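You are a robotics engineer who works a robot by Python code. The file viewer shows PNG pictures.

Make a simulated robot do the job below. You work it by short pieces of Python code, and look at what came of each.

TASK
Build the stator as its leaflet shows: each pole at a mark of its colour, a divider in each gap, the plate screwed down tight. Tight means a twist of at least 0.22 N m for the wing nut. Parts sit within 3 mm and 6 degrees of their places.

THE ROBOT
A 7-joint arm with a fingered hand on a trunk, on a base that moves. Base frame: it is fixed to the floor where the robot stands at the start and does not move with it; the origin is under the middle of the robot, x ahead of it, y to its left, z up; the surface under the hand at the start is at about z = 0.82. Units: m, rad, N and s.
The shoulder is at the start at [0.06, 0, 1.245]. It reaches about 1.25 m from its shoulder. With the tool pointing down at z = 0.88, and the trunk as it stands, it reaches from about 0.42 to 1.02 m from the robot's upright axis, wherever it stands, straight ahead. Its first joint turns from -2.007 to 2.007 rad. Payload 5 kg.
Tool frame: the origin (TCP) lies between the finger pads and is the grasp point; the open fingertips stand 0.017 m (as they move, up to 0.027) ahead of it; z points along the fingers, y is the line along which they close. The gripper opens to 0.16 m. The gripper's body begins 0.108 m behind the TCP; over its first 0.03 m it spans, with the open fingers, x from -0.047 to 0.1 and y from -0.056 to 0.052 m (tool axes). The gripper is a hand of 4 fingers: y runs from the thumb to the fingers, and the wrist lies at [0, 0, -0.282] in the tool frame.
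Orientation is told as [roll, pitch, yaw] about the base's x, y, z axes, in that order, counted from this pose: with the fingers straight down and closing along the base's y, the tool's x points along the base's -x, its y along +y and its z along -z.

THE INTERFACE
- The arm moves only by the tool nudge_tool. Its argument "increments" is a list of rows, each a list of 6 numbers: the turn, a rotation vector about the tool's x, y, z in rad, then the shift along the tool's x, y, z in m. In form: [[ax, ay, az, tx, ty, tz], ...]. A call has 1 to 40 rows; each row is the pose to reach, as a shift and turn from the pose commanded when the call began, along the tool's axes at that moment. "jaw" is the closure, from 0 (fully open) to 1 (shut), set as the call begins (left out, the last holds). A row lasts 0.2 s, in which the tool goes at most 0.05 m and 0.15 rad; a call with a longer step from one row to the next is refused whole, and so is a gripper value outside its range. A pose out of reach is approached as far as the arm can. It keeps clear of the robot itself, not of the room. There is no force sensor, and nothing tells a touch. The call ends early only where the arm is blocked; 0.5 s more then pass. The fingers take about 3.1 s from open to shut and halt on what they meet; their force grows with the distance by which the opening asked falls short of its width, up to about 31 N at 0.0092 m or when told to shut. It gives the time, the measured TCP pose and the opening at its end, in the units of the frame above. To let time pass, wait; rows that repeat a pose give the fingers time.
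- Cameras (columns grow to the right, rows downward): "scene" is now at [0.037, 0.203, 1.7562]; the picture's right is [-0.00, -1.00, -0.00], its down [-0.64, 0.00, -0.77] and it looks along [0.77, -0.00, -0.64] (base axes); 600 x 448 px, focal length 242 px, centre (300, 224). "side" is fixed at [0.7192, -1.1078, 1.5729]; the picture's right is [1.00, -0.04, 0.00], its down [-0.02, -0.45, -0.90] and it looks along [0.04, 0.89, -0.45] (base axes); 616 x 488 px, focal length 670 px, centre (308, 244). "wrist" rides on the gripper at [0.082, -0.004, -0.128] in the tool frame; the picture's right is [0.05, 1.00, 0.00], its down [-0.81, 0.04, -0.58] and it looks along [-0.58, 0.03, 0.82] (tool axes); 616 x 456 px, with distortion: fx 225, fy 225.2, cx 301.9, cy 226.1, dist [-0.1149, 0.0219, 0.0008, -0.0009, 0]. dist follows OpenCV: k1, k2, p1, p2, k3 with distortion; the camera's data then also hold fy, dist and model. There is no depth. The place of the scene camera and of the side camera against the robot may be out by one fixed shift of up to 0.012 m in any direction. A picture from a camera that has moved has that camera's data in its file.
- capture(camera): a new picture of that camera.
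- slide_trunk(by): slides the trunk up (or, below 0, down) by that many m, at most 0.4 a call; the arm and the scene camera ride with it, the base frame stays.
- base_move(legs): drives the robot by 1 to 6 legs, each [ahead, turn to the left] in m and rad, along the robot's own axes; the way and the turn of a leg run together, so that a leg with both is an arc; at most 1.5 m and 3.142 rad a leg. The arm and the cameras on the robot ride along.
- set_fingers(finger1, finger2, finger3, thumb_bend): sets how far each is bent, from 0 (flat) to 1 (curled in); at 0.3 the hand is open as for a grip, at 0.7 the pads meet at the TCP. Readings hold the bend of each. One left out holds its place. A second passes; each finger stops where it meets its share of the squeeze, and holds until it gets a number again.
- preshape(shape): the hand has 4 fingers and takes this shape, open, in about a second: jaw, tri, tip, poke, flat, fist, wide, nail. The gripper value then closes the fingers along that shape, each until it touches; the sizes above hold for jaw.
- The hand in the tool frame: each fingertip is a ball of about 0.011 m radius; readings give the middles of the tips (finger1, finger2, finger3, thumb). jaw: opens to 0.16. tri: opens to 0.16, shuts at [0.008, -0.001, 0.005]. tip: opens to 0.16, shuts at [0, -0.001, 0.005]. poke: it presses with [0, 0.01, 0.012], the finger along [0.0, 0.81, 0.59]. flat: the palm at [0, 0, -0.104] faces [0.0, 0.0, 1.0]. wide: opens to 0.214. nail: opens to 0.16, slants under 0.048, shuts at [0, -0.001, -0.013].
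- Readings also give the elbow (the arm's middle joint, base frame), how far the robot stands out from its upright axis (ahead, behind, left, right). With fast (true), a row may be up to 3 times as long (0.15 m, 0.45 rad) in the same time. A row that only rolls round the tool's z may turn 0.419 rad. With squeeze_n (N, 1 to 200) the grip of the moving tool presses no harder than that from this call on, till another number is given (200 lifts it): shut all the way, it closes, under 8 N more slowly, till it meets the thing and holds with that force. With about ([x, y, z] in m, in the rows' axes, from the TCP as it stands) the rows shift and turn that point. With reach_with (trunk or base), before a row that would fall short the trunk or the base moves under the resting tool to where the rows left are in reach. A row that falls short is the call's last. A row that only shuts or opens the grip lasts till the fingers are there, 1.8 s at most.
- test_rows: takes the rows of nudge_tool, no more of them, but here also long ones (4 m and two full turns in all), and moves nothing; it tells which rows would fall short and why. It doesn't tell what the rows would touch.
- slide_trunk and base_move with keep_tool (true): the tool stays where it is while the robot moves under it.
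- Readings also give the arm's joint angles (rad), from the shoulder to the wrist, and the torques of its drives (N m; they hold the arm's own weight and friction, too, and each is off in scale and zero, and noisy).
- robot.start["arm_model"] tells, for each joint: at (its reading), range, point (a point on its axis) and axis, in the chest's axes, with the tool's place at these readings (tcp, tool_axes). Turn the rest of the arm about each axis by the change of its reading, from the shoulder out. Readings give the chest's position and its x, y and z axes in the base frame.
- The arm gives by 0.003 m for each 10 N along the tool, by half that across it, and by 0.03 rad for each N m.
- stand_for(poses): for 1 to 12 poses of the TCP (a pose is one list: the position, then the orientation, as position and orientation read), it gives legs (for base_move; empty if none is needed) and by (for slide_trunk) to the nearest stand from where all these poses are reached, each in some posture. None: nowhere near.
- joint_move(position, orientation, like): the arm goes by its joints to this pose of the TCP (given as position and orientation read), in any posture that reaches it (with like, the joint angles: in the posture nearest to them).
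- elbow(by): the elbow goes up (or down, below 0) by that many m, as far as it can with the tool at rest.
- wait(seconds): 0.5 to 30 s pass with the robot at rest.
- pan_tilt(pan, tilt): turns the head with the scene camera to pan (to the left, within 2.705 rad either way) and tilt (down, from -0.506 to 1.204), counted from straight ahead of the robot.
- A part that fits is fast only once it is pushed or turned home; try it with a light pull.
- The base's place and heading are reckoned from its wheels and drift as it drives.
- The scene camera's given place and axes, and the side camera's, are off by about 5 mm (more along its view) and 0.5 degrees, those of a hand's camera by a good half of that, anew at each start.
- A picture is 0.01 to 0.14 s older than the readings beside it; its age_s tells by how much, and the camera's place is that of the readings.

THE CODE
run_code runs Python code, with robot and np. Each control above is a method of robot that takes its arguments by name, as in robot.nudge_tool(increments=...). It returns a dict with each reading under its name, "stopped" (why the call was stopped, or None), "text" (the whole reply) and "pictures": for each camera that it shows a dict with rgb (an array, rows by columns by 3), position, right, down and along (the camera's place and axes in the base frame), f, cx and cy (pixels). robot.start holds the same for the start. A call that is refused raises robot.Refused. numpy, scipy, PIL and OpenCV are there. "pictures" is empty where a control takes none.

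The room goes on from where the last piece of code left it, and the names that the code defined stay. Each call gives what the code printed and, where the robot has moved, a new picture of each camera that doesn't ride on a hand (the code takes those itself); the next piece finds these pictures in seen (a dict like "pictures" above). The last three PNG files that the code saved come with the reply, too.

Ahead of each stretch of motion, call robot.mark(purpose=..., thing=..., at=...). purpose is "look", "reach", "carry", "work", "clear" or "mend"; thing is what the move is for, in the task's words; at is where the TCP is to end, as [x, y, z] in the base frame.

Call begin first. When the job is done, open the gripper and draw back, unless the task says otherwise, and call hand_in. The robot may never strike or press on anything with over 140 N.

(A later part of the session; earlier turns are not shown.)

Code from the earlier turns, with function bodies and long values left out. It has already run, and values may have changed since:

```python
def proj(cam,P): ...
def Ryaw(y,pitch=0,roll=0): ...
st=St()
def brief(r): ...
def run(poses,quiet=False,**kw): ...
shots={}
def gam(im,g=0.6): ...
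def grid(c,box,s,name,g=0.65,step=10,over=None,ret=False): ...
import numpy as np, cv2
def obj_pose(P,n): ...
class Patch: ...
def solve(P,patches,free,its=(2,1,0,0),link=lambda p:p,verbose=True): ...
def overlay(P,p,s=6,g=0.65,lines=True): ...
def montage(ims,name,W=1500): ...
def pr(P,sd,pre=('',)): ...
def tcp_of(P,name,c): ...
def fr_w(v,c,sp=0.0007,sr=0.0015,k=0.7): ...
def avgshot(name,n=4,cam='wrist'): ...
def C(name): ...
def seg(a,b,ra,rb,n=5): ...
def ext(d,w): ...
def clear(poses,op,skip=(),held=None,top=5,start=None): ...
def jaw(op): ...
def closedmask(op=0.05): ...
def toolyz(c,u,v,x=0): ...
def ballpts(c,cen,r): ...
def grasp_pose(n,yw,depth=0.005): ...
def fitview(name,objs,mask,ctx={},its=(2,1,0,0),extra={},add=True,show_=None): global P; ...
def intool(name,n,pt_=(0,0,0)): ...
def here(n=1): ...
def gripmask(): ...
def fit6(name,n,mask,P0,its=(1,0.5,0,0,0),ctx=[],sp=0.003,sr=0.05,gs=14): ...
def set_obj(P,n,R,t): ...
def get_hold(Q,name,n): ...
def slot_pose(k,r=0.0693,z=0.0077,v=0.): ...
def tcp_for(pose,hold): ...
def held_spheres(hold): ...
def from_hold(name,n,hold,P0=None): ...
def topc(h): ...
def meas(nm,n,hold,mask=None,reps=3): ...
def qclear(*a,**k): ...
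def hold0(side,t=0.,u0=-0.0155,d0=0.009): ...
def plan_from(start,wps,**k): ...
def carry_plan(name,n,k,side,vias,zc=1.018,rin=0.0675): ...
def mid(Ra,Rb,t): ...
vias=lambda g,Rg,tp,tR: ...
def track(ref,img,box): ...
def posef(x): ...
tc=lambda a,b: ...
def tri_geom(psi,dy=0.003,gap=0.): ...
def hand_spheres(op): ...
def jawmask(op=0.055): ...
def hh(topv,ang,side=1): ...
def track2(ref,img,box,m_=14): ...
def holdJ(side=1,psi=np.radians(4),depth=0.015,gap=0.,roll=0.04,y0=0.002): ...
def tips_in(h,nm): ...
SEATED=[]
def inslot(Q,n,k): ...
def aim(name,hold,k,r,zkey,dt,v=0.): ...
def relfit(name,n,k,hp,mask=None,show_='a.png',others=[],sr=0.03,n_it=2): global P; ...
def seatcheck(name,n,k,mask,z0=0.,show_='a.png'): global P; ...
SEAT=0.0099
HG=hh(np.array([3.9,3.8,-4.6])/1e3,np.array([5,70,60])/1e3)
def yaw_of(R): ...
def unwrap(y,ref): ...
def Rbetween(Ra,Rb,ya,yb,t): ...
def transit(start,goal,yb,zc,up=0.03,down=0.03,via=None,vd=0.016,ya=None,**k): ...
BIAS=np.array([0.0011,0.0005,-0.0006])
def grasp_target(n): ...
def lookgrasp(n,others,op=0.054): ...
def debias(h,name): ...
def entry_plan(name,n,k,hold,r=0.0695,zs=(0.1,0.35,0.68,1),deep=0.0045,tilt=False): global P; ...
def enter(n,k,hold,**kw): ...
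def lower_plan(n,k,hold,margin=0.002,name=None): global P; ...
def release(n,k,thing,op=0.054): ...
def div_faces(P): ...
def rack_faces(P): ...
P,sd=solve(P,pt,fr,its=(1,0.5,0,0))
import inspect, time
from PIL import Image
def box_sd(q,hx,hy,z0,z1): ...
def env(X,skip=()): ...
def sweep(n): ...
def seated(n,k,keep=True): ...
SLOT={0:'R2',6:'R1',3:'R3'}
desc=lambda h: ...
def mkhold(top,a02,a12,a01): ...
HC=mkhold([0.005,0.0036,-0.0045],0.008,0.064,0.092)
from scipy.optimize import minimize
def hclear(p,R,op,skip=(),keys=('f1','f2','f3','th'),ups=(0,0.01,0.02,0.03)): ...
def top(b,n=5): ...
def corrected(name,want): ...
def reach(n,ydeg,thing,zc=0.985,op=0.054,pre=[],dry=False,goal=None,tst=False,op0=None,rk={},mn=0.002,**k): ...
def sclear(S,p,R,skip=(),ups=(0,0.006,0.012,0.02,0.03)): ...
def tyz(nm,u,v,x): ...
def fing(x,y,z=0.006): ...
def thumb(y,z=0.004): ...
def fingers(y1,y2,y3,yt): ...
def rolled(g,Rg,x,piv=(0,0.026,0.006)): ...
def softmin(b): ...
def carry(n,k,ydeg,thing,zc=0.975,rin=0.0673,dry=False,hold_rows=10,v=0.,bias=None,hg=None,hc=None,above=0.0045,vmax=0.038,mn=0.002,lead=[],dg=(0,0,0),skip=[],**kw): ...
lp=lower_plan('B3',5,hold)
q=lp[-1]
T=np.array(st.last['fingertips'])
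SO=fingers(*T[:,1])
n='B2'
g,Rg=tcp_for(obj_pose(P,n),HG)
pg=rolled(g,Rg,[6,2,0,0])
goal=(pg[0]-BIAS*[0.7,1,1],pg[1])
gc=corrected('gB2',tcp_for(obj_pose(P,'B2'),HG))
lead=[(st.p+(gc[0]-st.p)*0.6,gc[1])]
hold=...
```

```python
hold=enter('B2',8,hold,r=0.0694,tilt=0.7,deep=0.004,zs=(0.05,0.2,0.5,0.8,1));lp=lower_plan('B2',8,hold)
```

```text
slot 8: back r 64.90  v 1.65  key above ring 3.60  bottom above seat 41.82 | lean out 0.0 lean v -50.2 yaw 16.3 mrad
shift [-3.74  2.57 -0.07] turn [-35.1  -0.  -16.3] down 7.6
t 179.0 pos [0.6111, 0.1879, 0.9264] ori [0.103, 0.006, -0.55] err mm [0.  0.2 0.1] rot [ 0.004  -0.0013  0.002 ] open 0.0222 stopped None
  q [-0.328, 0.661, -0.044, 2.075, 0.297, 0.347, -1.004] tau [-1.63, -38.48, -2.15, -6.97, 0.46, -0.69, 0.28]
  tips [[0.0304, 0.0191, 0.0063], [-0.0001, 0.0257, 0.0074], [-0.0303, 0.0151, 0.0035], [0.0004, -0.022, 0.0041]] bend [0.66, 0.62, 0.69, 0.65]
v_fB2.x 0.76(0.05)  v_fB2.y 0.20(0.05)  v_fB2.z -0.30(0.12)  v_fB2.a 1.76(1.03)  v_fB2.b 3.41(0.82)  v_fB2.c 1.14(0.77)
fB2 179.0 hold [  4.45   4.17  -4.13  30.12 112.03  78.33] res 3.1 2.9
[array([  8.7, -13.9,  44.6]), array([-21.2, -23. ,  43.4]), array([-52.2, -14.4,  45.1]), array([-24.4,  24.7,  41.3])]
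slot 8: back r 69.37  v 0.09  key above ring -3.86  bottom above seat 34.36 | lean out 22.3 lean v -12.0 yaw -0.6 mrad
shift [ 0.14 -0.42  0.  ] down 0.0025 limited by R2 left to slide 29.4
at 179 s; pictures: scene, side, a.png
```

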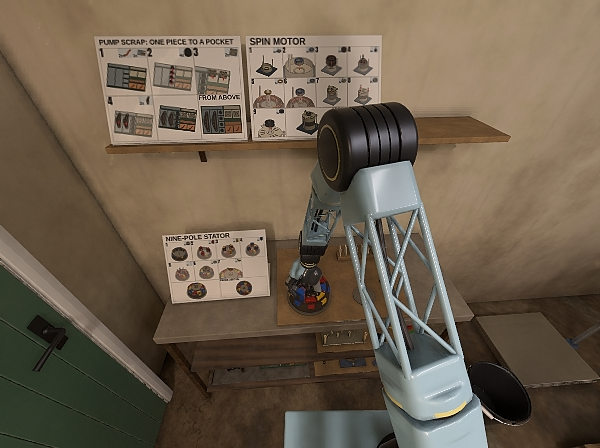

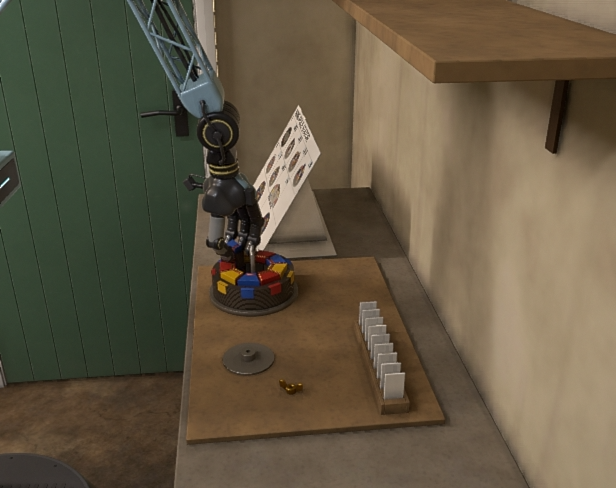

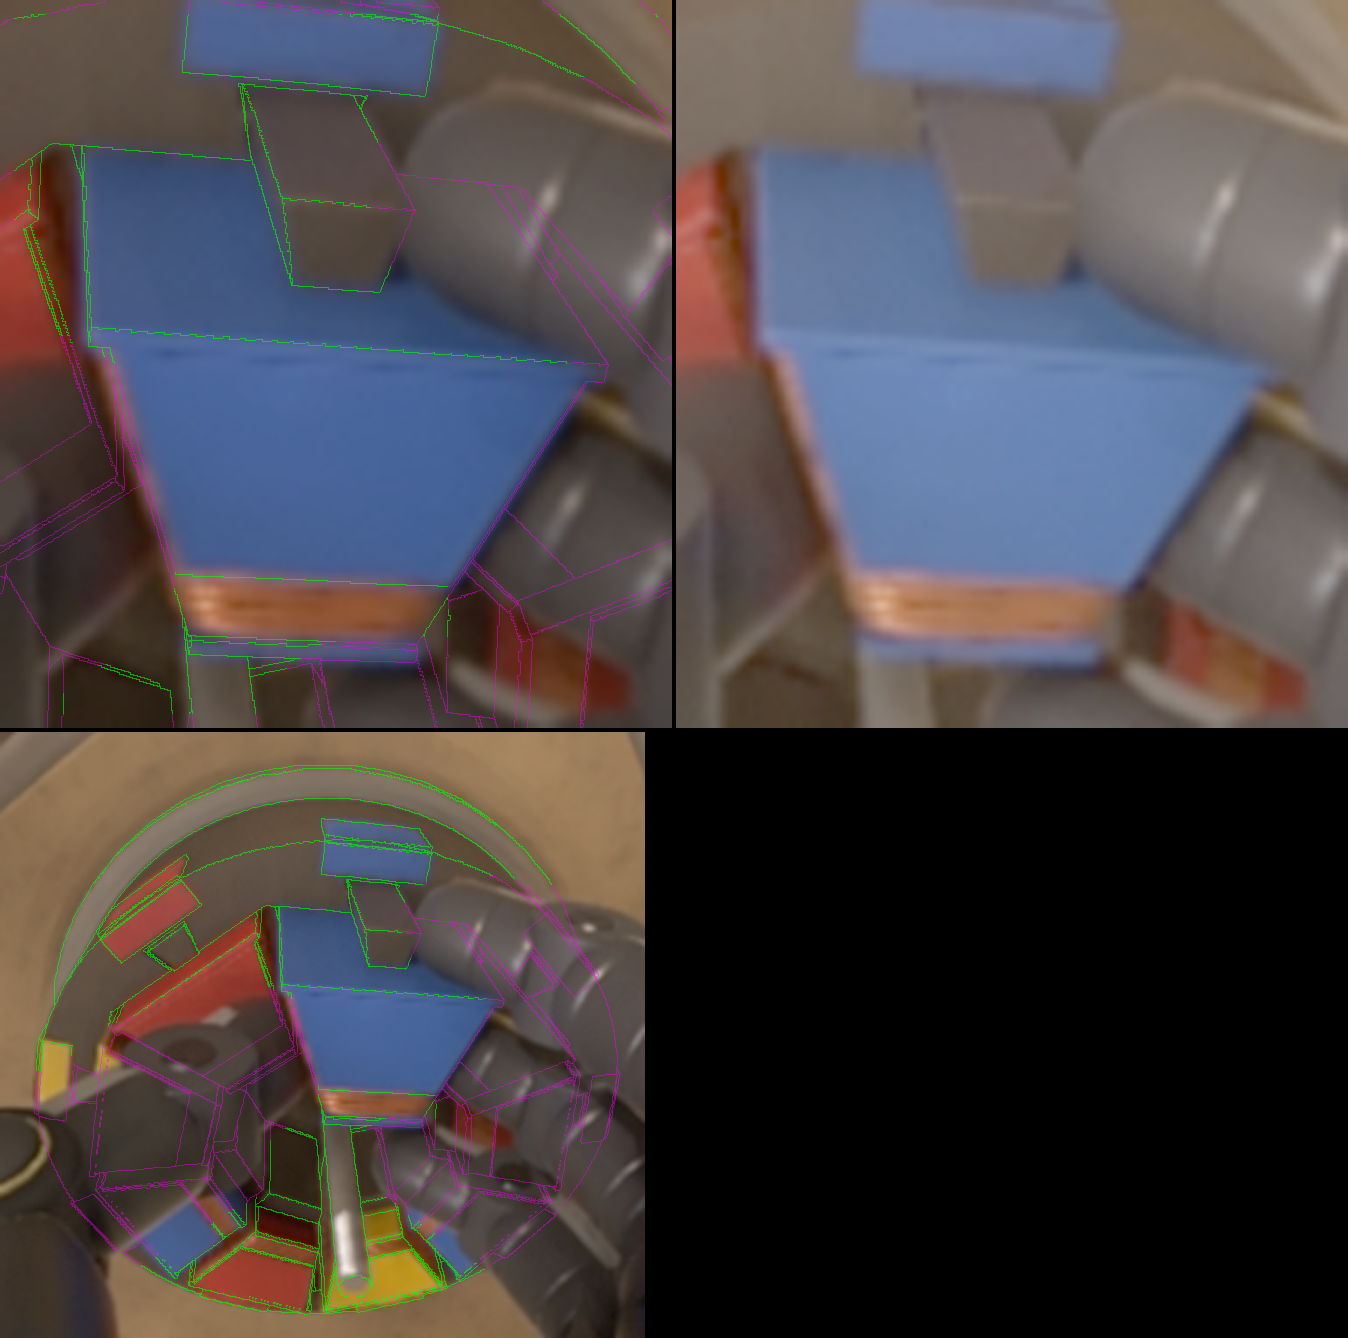

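```python
q=lp[-1];goal=(np.array([0.625,0.178,0.985]),Ryaw(np.radians(-22),0,0.06))
pl=plan_from(q,[(q[0]+[0,0,0.035],q[1]),goal],acc=0.3);clear(pl,0.04,skip=['B2'],start=q)
robot.mark(purpose='clear',thing='blue pole',at=[float(a) for a in goal[0]])
run([q,q]+pl,jaw=jaw(0.042));st.yaw=np.radians(-22);avgshot('sB2',6);seatcheck('sB2','B2',8,jawmask(0.042),z0=0.0022,show_=None)
grid(shots['sB2'],(190,60,430,290),6,'a.png',step=0)
```

```text
clear: th-R2 2.4@0, f2-Y3 8.1@0, f3-Y3 8.3@0, f3-R1 9.0@0, f1-Y3 11.8@0 | rows 6
t 180.9 pos [0.6267, 0.1786, 0.9854] ori [0.057, 0.0, -0.379] err mm [1.7 0.6 0.4] rot [-0.0028  0.0011  0.005 ] open 0.0418 stopped None
  q [-0.344, 0.581, -0.075, 2.023, 0.178, 0.51, -1.063] tau [-0.8, -34.91, -3.27, -7.22, 0.39, -0.27, 0.44]
  tips [[0.0306, 0.0308, 0.0065], [0.0002, 0.0324, 0.0057], [-0.0303, 0.0311, 0.0056], [0.0002, -0.0338, 0.0041]] bend [0.6, 0.59, 0.6, 0.59]
v_sB2.x 1.50(0.12)  v_sB2.y 0.23(0.12)  v_sB2.z -0.42(0.14)  v_sB2.a -4.71(1.23)  v_sB2.b 4.17(1.14)  v_sB2.c -0.34(0.74)
res [np.float64(3.2)]
slot 8: back r 70.24  v 0.56  key above ring -34.08  bottom above seat 4.14 | lean out 4.1 lean v -8.3 yaw -3.5 mrad
Traceback (most recent call last):
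  File "code122", line 4, in <module>
    run([q,q]+pl,jaw=jaw(0.042));st.yaw=np.radians(-22);avgshot('sB2',6);seatcheck('sB2','B2',8,jawmask(0.042),z0=0.0022,show_=None)
                                                                         ~~~~~~~~~^^^^^^^^^^^^^^^^^^^^^^^^^^^^^^^^^^^^^^^^^^^^^^^^^^
  File "code62", line 11, in seatcheck
    montage([overlay(P,p,7),overlay(P,ps[0],3)],show_)
    ~~~~~~~^^^^^^^^^^^^^^^^^^^^^^^^^^^^^^^^^^^^^^^^^^^
ValueError: unknown file extension:
at 181 s; pictures: scene, side
```

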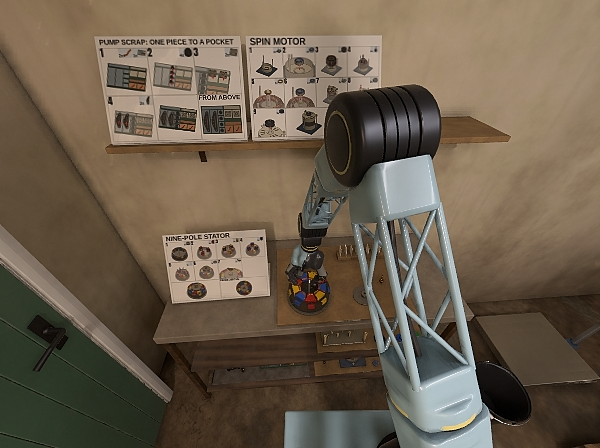

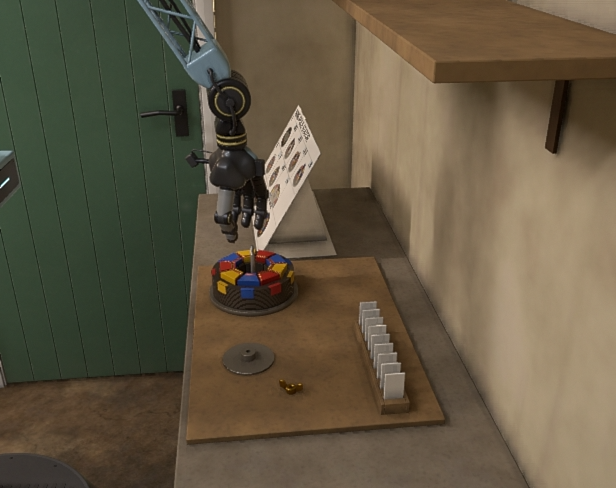

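```python
seated('B2',8)
grid(shots['sB2'],(200,70,420,280),6,'a.png',step=0)
Image.fromarray(shots['leaf']['rgb']).resize((1540,1140),Image.BICUBIC).save('b.png')
print(SLOT)
```

```text
{0: 'R2', 6: 'R1', 3: 'R3', 4: 'Y2', 7: 'Y3', 1: 'Y1', 2: 'B1', 5: 'B3', 8: 'B2'}
at 181 s; pictures: a.png, b.png
```

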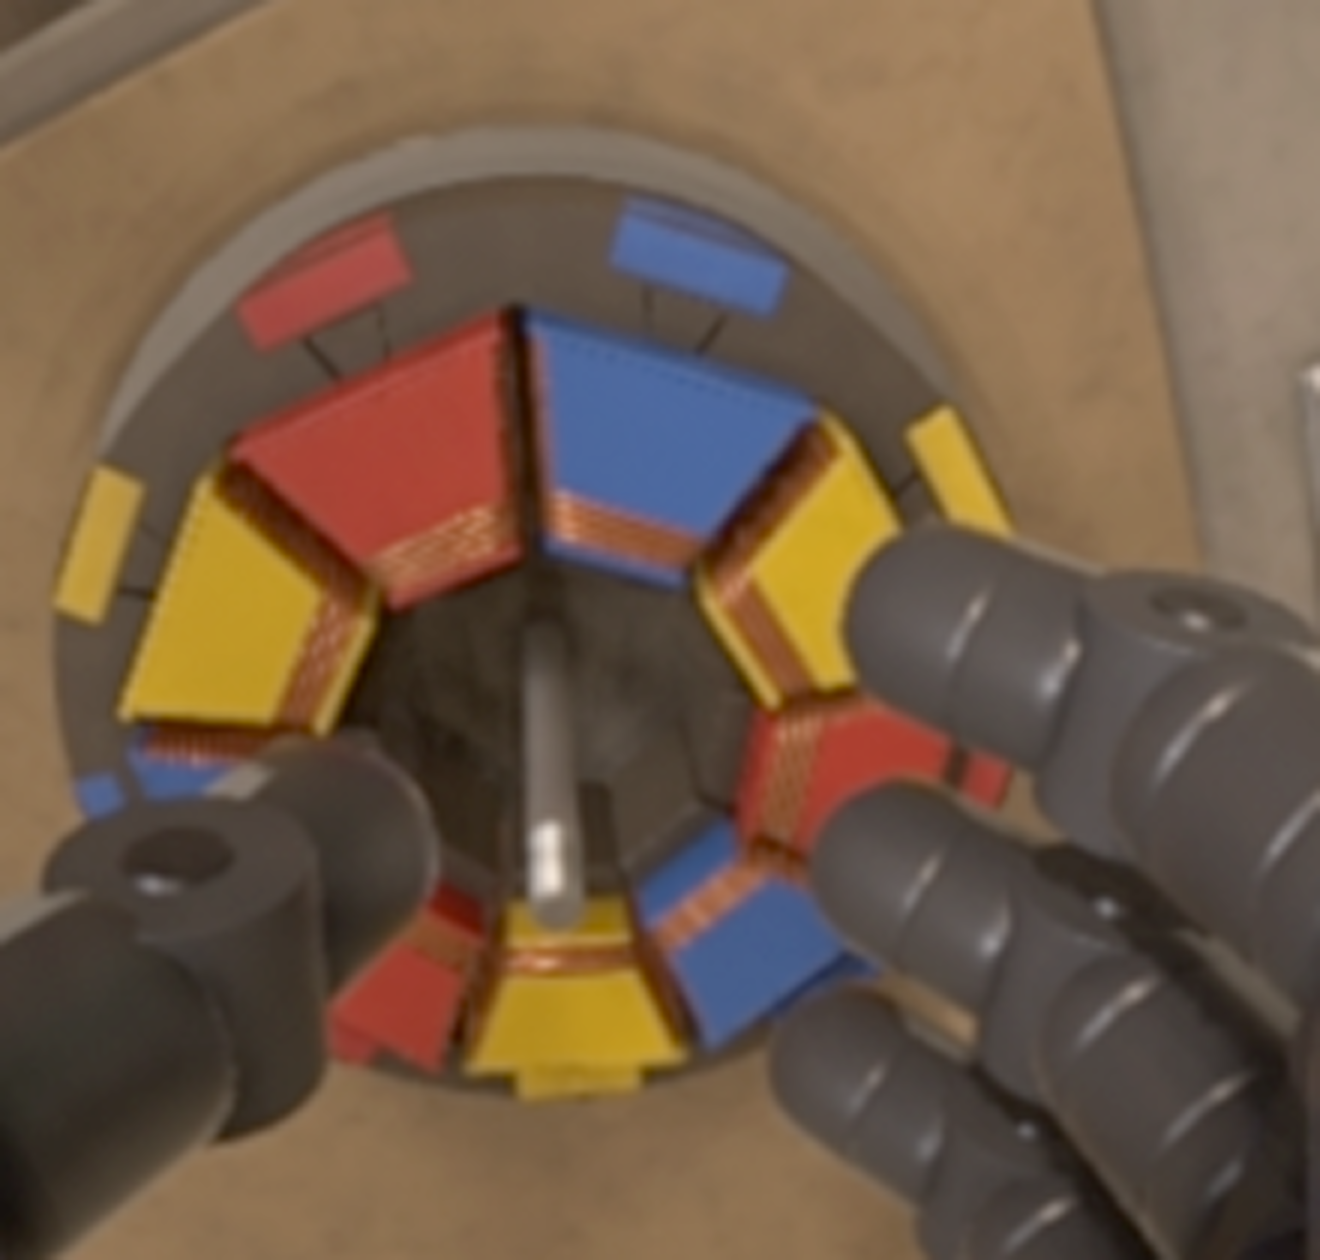

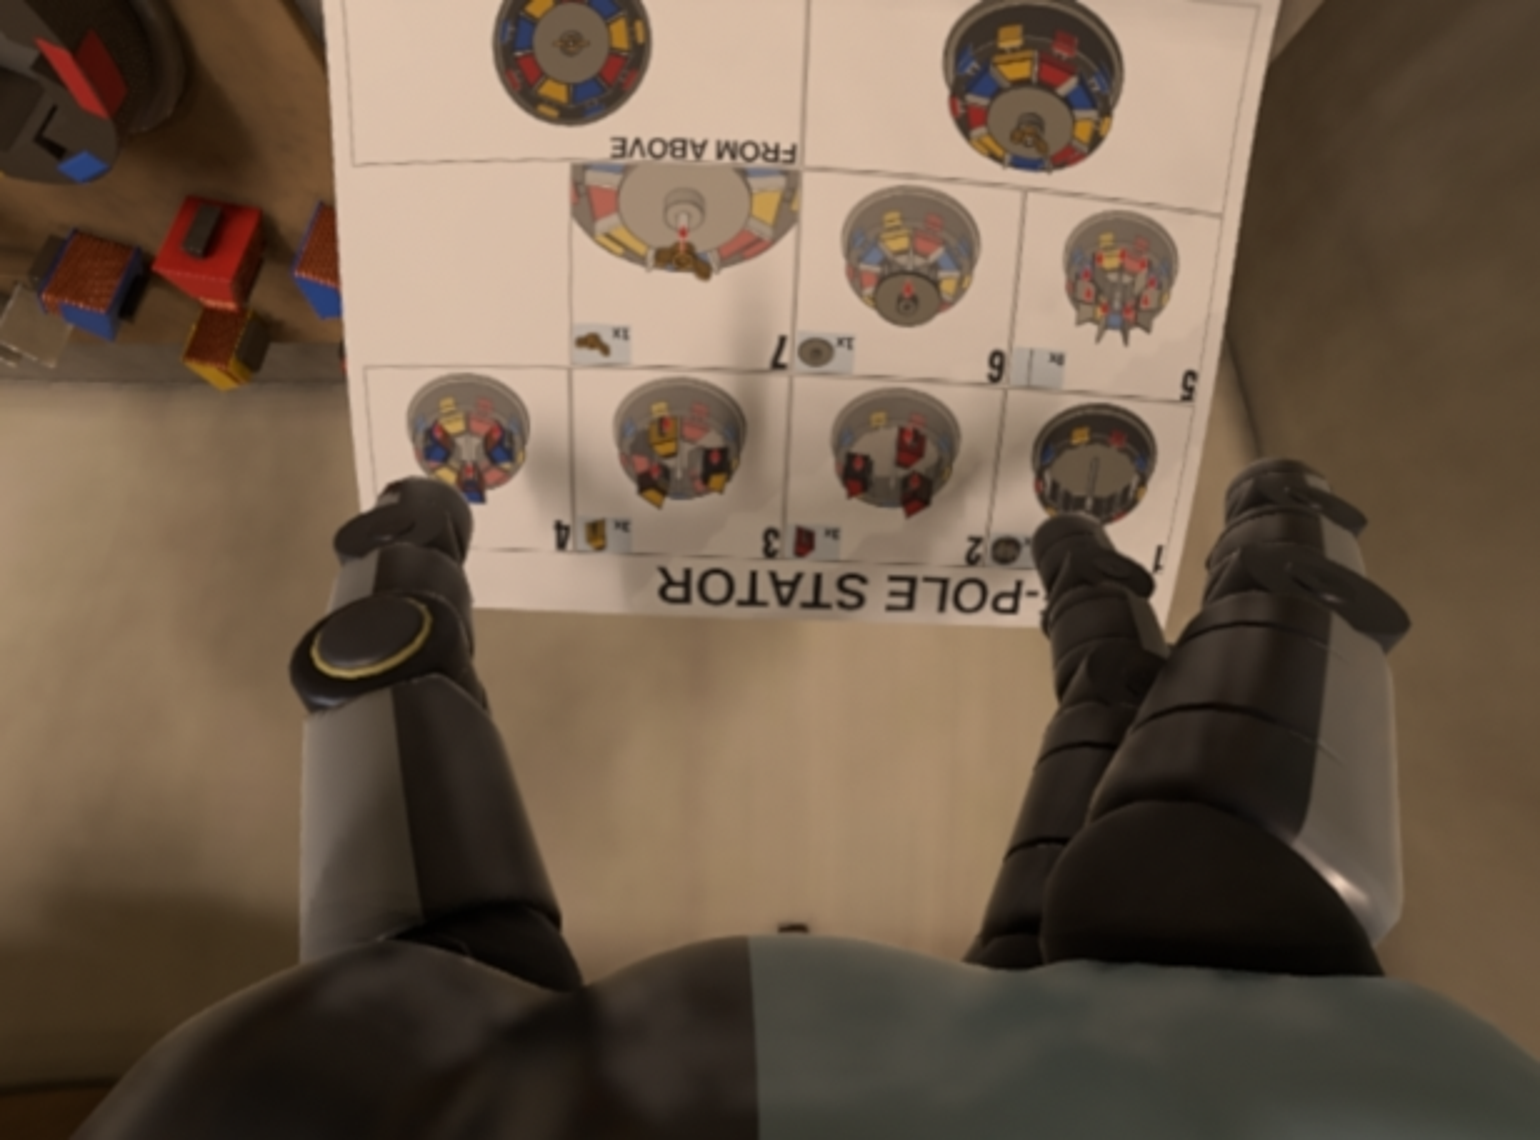

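```python
L=shots['leaf']['rgb']
ims=[Image.fromarray(gam(L[y0:y1,x0:x1],0.8)[::-1,::-1]).resize(((x1-x0)*s,(y1-y0)*s),Image.LANCZOS) for x0,y0,x1,y1,s in ((190,0,268,56,9),(370,0,456,74,9),(222,60,326,116,7),(418,78,478,144,10))]
montage(ims,'a.png',W=1500)
grid(shots['sB2'],(265,110,305,175),20,'b.png',g=0.6,step=5,over=[np.array([[0,s*0.0222,0.0585],[-0.0323,s*0.01085,0.0585]])@obj_pose(P,n)[0].T+obj_pose(P,n)[1] for n,s in (('R2',-1),('B2',1))] if False else None)
c=C('sB2');prof=shots['sB2']['rgb'].astype(float)
for v in (123,124,140,160,162): print(v,np.round(prof[v,280:295].max(1)))
```

```text
Traceback (most recent call last):
  File "code124", line 3, in <module>
    montage(ims,'a.png',W=1500)
    ~~~~~~~^^^^^^^^^^^^^^^^^^^^
AttributeError: 'Image' object has no attribute 'shape'. Did you mean: 'save'?
at 181 s; pictures: none, as the robot has not moved
```

```python
montage([np.array(i) for i in ims],'a.png',W=1500)
grid(shots['sB2'],(265,110,305,175),20,'b.png',g=0.6,step=5)
c=C('sB2');prof=shots['sB2']['rgb'].astype(float)
for v in (123,124,140,160,162): print(v,np.round(prof[v,280:295].max(1)))
for n in ('R2','B2'):
    R,t=obj_pose(P,n);print(n,proj(c,np.array([[0,s*0.0222,0.0585] for s in (1,-1)]+[[-0.0323,s*0.01085,0.0585] for s in (1,-1)])@R.T+t).round(1))
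```

```text
123 [88. 90. 84. 54. 33. 18. 10. 29. 59. 76. 74. 70. 67. 64. 61.]
124 [102. 104.  98.  64.  38.  20.  11.  32.  69.  92.  93.  89.  86.  81.  76.]
140 [142. 136. 119.  90.  61.  42.  28.  20.  29.  56.  76.  81. 104. 116. 121.]
160 [139. 140. 122. 103.  93.  81.  56.  34.  23.  17.  30.  58.  74.  78.  96.]
162 [135. 131. 121. 114. 106.  87.  57.  33.  24.  19.  18.  30.  42.  51.  60.]
R2 [[237.6 145.2]
 [281.7 124.2]
 [265.2 170.6]
 [285.6 161.7]]
B2 [[288.2 123.8]
 [335.1 138.5]
 [290.6 161.3]
 [312.2 167.3]]
at 181 s; pictures: a.png, b.png
```

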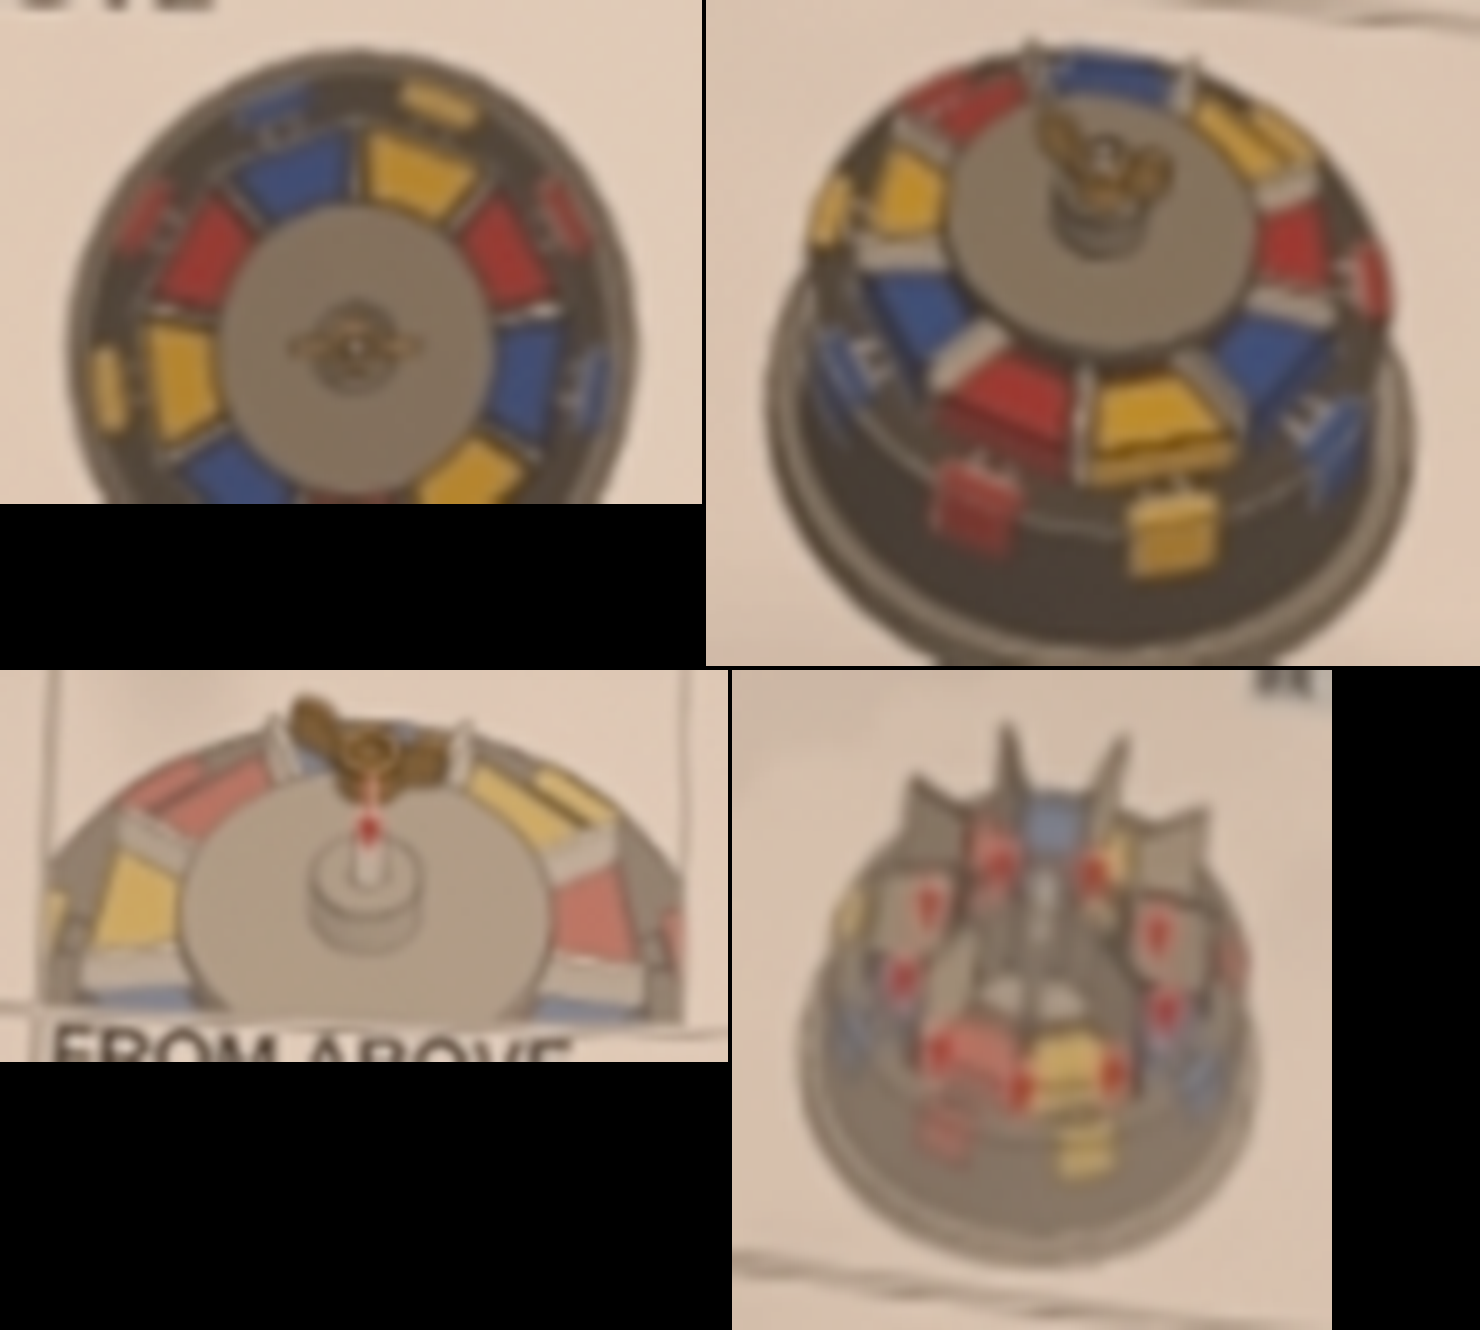

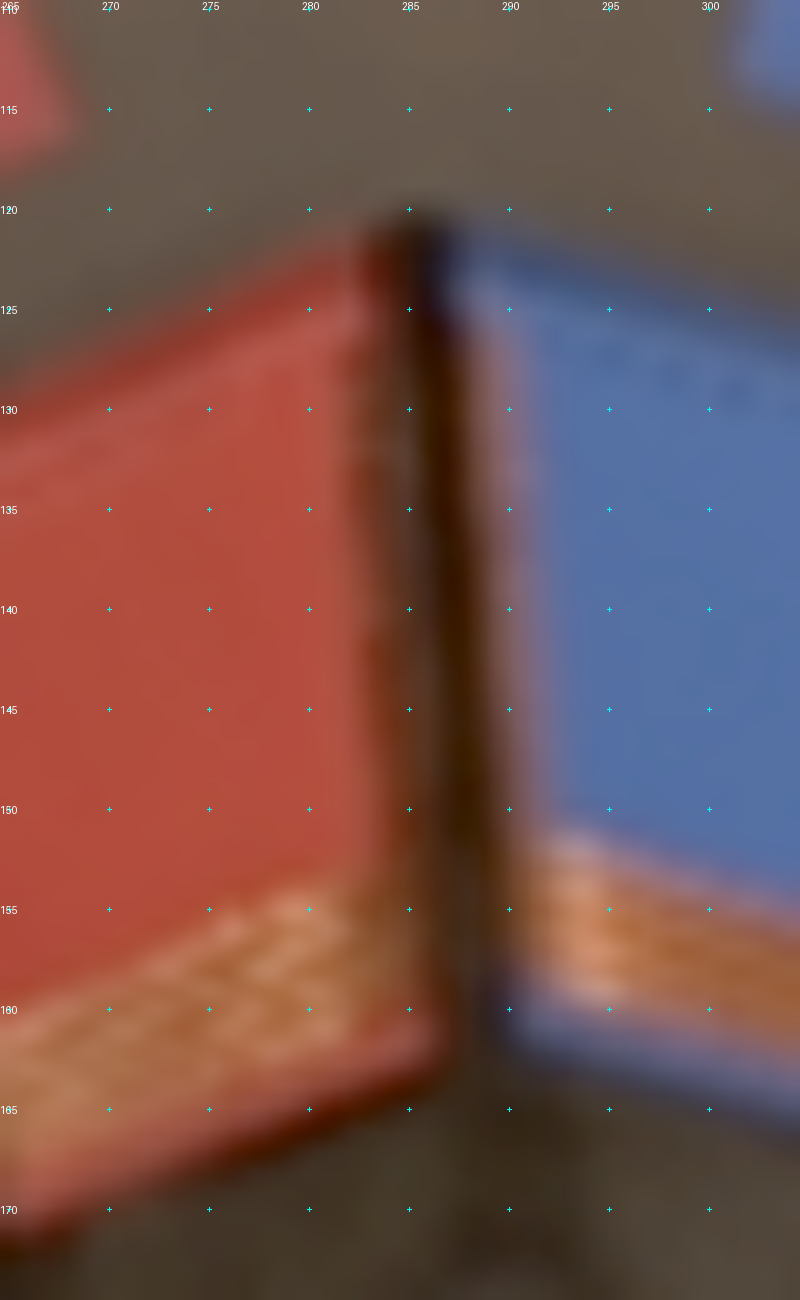

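```python
X=np.array([[x,0.124,-0.014] for x in (0.03,-0.03)])@st.R.T+st.p;print({k:np.round(v,3) for k,v in env(X).items() if v.min()<0.06})
robot.mark(purpose='reach',thing='divider',at=[0.894,-0.224,0.905])
r=robot.set_fingers(finger1=0.08,finger2=0.64,finger3=0.08,thumb_bend=0.725);st.last=r;brief(r)
avgshot('t1',6);grid(shots['t1'],(170,70,450,330),5,'a.png',step=10)
```

```text
{}
t 182.2 pos [0.6266, 0.1785, 0.985] ori [0.057, 0.0, -0.381] err mm [1.6 0.5 0. ] rot [-0.0028  0.0011  0.003 ] open 0.0858 stopped None
  q [-0.344, 0.581, -0.075, 2.023, 0.178, 0.51, -1.061] tau [-0.81, -34.91, -2.98, -7.14, 0.38, -0.4, 0.39]
  tips [[0.0304, 0.0879, 0.0032], [-0.0007, 0.0232, 0.0064], [-0.03, 0.0865, 0.0023], [0.0003, -0.0098, 0.0023]] bend [0.32, 0.64, 0.32, 0.72]
at 182 s; pictures: scene, side, a.png
```

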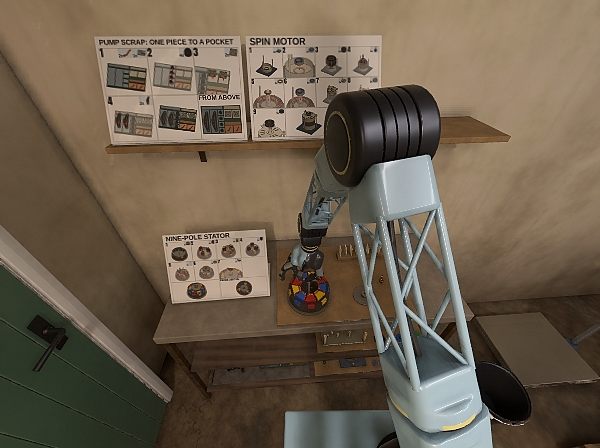

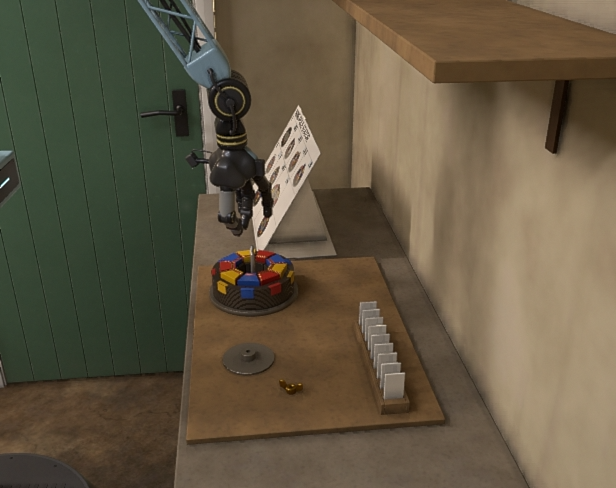

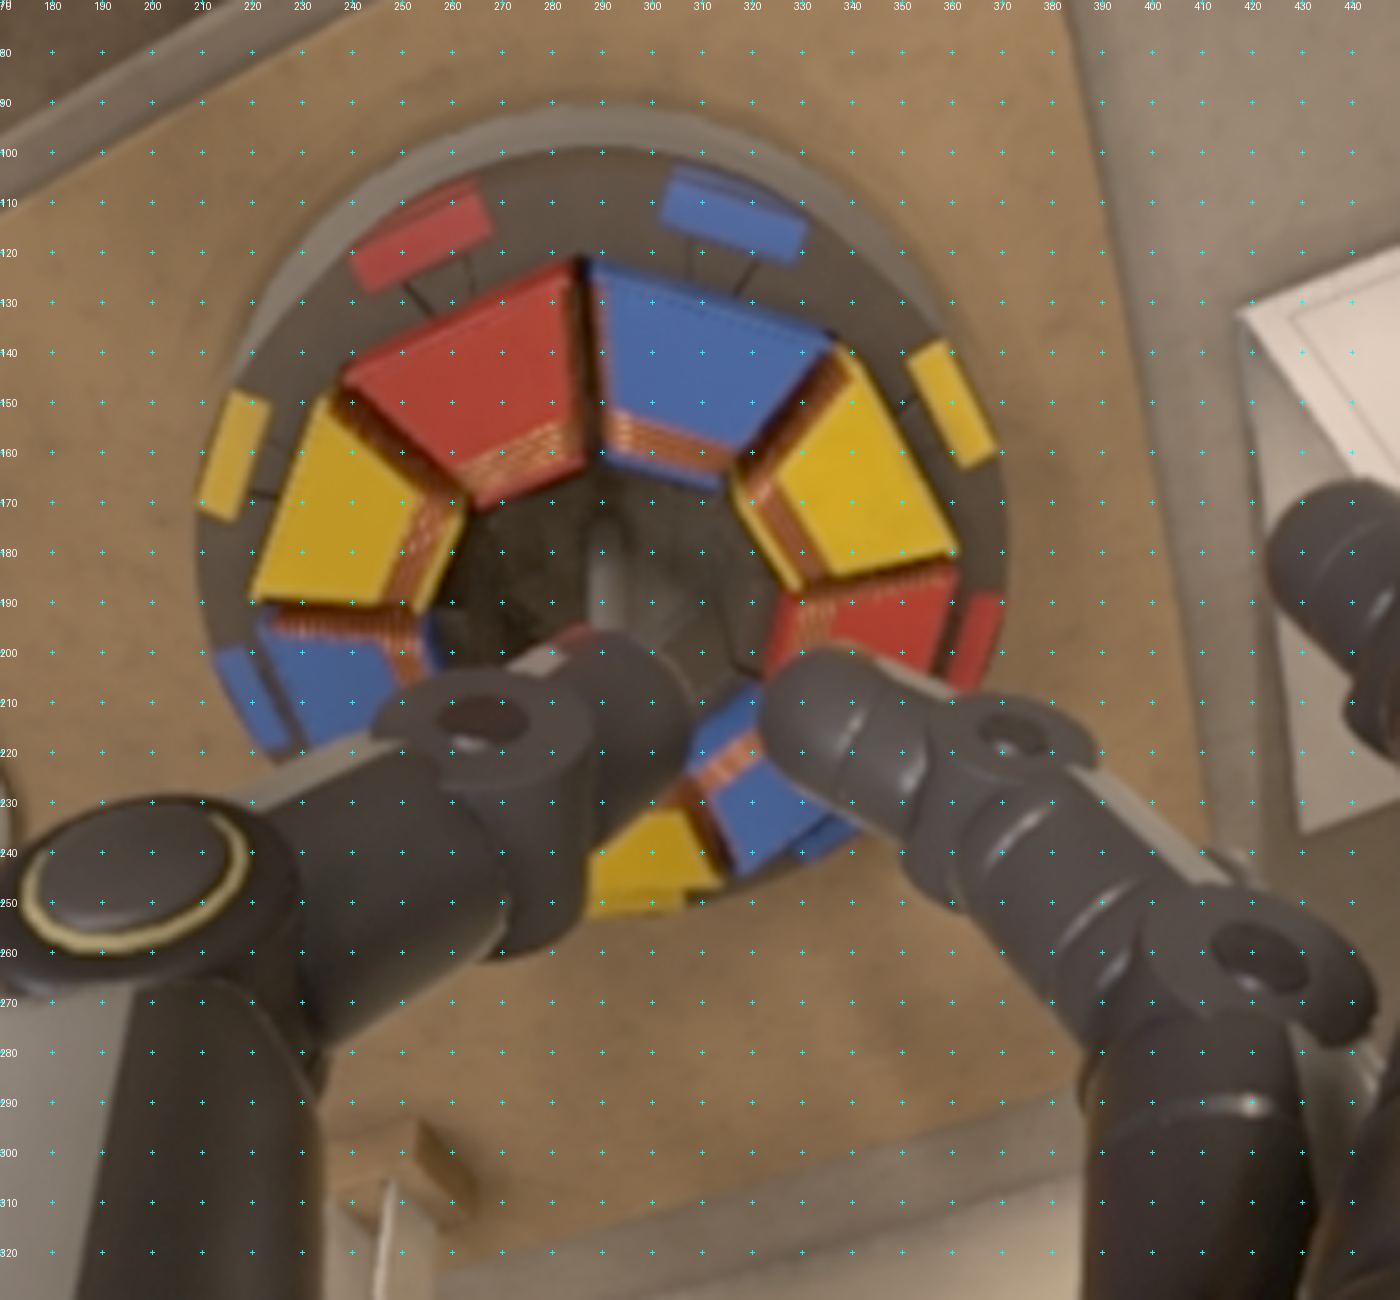

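```python
print('th DIP',tyz('t1',266,213.5,0.013),'th PIP',tyz('t1',196,243,0.017),'f2 DIP',tyz('t1',372,216,0.012),'f2 PIP',tyz('t1',421,261,0.013))
r=robot.capture(camera='wrist');print(r.keys(),r.get('fingertips'),r.get('time_s'))
def thumb2(y,z):
    a=np.radians(24+(y+0.0223)*330+max(0,y+0.013)*800);dip=(0,y-0.0257*np.sin(a),z-0.0257*np.cos(a));pip=(0,-0.057+(y+0.0223)*0.45,-0.056)
    return np.array(seg((0,y,z),dip,0.012,0.0125,6)+seg(dip,pip,0.0125,0.016)+seg(pip,(0,-0.036,-0.11),0.016,0.016))
def idle(x,y,z): 
    return np.array(seg((x,y,z),(x,0.5*y+0.035,z-0.045),0.0105,0.013,8)+seg((x,0.5*y+0.035,z-0.045),(x,0.04,-0.11),0.013,0.015,6))
def pinchS(T):
    T=np.array(T);S=dict(f1=idle(0.03,*T[0,1:]),f3=idle(-0.03,*T[2,1:]),f2=fing(0,*T[1,1:]),th=thumb2(*T[3,1:]))
    S['body']=np.array([(0,0,-0.15,0.065),(0,0,-0.21,0.05),(0,0,-0.282,0.065)]);S['cam']=np.array([(0.087,0,-0.135,0.022)]);return S
print(thumb2(-0.0098,0.0023)[[0,5,10]],fing(0,0.0232,0.0064)[[0,5,10]])
def handmask(name,S=None,grow=0.0015):
    c=shots[name];S=S or pinchS(c['rd']['fingertips']);c=C(name);p,R=tcp_of(P,name,shots[name]);m=np.zeros((456,616),np.uint8);cp_=np.array(c['position'])
    for k in ('f1','f2','f3','th'):
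        s=S[k];s=np.vstack([s,(s[1:]+s[:-1])/2])
        for x,y,z,rr in s:
            X=p+R@[x,y,z];d=X-cp_;d/=np.linalg.norm(d);e1=np.cross(d,[1,0,0.3]);e1/=np.linalg.norm(e1);e2=np.cross(d,e1);a=np.linspace(0,2*np.pi,16,endpoint=False)
            g_=rr+grow+(0.003 if z<-0.012 else 0)
            uv=proj(c,X+g_*(np.cos(a)[:,None]*e1+np.sin(a)[:,None]*e2));cv2.fillConvexPoly(m,cv2.convexHull(np.clip(uv,-500,1500).round().astype(np.int32)),1)
    m[365:]=1;m[160:,415:]|=(np.arange(160,456)[:,None]>0)&(shots[name]['rd']['fingertips'][0][1]<0.1)
    return m==0
M=handmask('t1') if 'v_t1.x' in P else None
f_=fr_w('t1',shots['t1']);P.update({a:b[0] for a,b in f_.items()});M=handmask('t1')
im=gam(shots['t1']['rgb']).copy();im[~M]=im[~M]//2+np.uint8([100,0,100]);Image.fromarray(im).resize((1232,912)).save('a.png')
```

```text
th DIP [-21.1 -19. ] th PIP [-48.3 -52. ] f2 DIP [ 42.  -14.7] f2 PIP [ 55.9 -53.8]
dict_keys(['stopped', 'text', 'taken', 'pictures']) None None
[[ 0.     -0.0098  0.0023  0.012 ]
 [ 0.     -0.0229 -0.0198  0.0125]
 [ 0.     -0.0514 -0.056   0.016 ]] [[ 0.      0.0232  0.0064  0.01  ]
 [ 0.      0.0424 -0.0149  0.011 ]
 [ 0.      0.0565 -0.0533  0.013 ]]
at 182 s; pictures: a.png
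```

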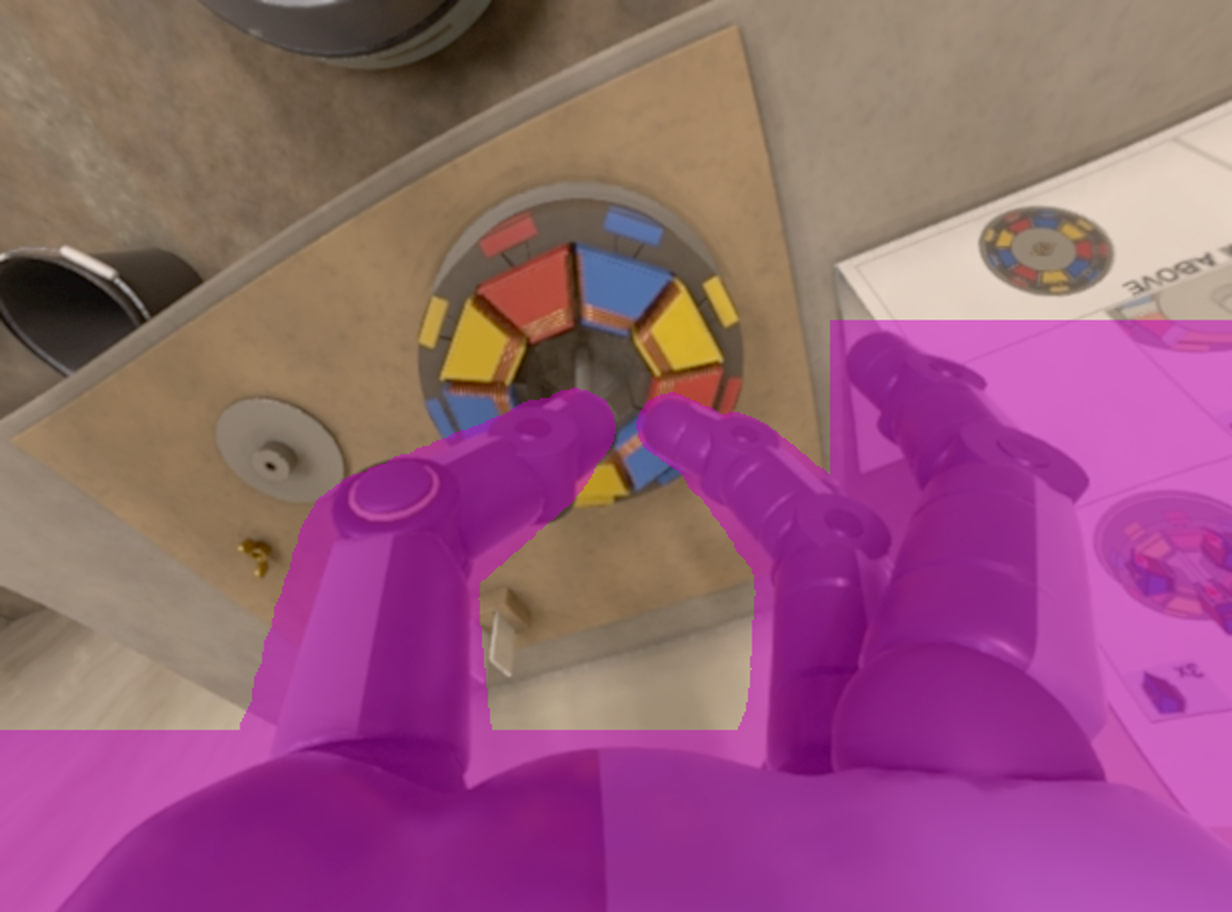

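```python
t0=time.time()
def nb(k): return [SLOT[(k-1)%9],SLOT[(k+1)%9]]
KOF={v:k for k,v in SLOT.items()}
def polefree(n,sx=0.0005,sc=0.02):
    R,t=slot_pose(KOF[n],0.0692,SEAT);return {n+'.x':(t[0],sx),n+'.y':(t[1],sx),n+'.c':(P[n+'.c'],sc)}
M=handmask('t1');names=['Y1','R2','B2','Y3','R1','B1']
ps=[Patch(P,'t1',shots['t1'],['ring'],ctx=SEATED,mask=M,ss=4,gs=16)]+[Patch(P,'t1',shots['t1'],[n],ctx=['ring']+nb(KOF[n]),mask=M,ss=6,gs=12) for n in names]
fr={a:(b[0],b[1]*2) for a,b in fr_w('t1',shots['t1']).items()}
for n in names: fr.update(polefree(n))
fr.update({k:(P[k],0.001) for k in ('p.Wb','p.Wf','p.L','p.e','p.ec','p.H')})
Q,sd=solve(dict(P),ps,fr,its=(1.5,1,0.5,0,0),verbose=False);pr(Q,sd);print(time.time()-t0)
for n in names: inslot(Q,n,KOF[n])
montage([overlay(Q,p,8) for p in ps[1:5]],'a.png')
```

```text
v_t1.x 1.46(0.12)  v_t1.y -0.20(0.15)  v_t1.z -0.93(0.11)  v_t1.a -2.69(1.39)  v_t1.b 5.76(1.14)  v_t1.c 0.57(0.69)  Y1.x 600.95(0.10)  Y1.y 114.29(0.11)  Y1.c -2376.46(3.40)  R2.x 582.02(0.11)  R2.y 158.32(0.11)  R2.c -3078.09(4.16)  B2.x 595.00(0.10)  B2.y 203.67(0.10)  B2.c 2510.52(4.51)  Y3.x 635.20(0.14)  Y3.y 230.68(0.08)  Y3.c 1811.63(4.23)  R1.x 681.28(0.22)  R1.y 224.99(0.23)  R1.c 1101.18(8.60)  B1.x 644.30(0.25)  B1.y 93.52(0.17)  B1.c -1681.08(9.27)  p.Wb 45.33(0.14)  p.Wf 21.42(0.14)  p.L 32.51(0.05)  p.e 0.62(0.08)  p.ec 1.24(0.08)  p.H 58.57(0.11)
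19.587032079696655
slot 1: back r 70.02  v -0.33  key above ring -35.99  bottom above seat 2.24 | lean out 0.0 lean v 0.0 yaw -2.8 mrad
slot 0: back r 69.67  v -0.50  key above ring -35.99  bottom above seat 2.24 | lean out 0.0 lean v 0.0 yaw -6.3 mrad
slot 8: back r 69.83  v 0.09  key above ring -35.99  bottom above seat 2.24 | lean out 0.0 lean v 0.0 yaw -2.7 mrad
slot 7: back r 69.92  v -0.60  key above ring -35.99  bottom above seat 2.24 | lean out 0.0 lean v 0.0 yaw -3.5 mrad
slot 6: back r 69.02  v 0.52  key above ring -35.99  bottom above seat 2.24 | lean out 0.0 lean v 0.0 yaw -15.8 mrad
slot 2: back r 69.56  v 0.00  key above ring -35.99  bottom above seat 2.24 | lean out 0.0 lean v 0.0 yaw -5.5 mrad
at 182 s; pictures: a.png
```

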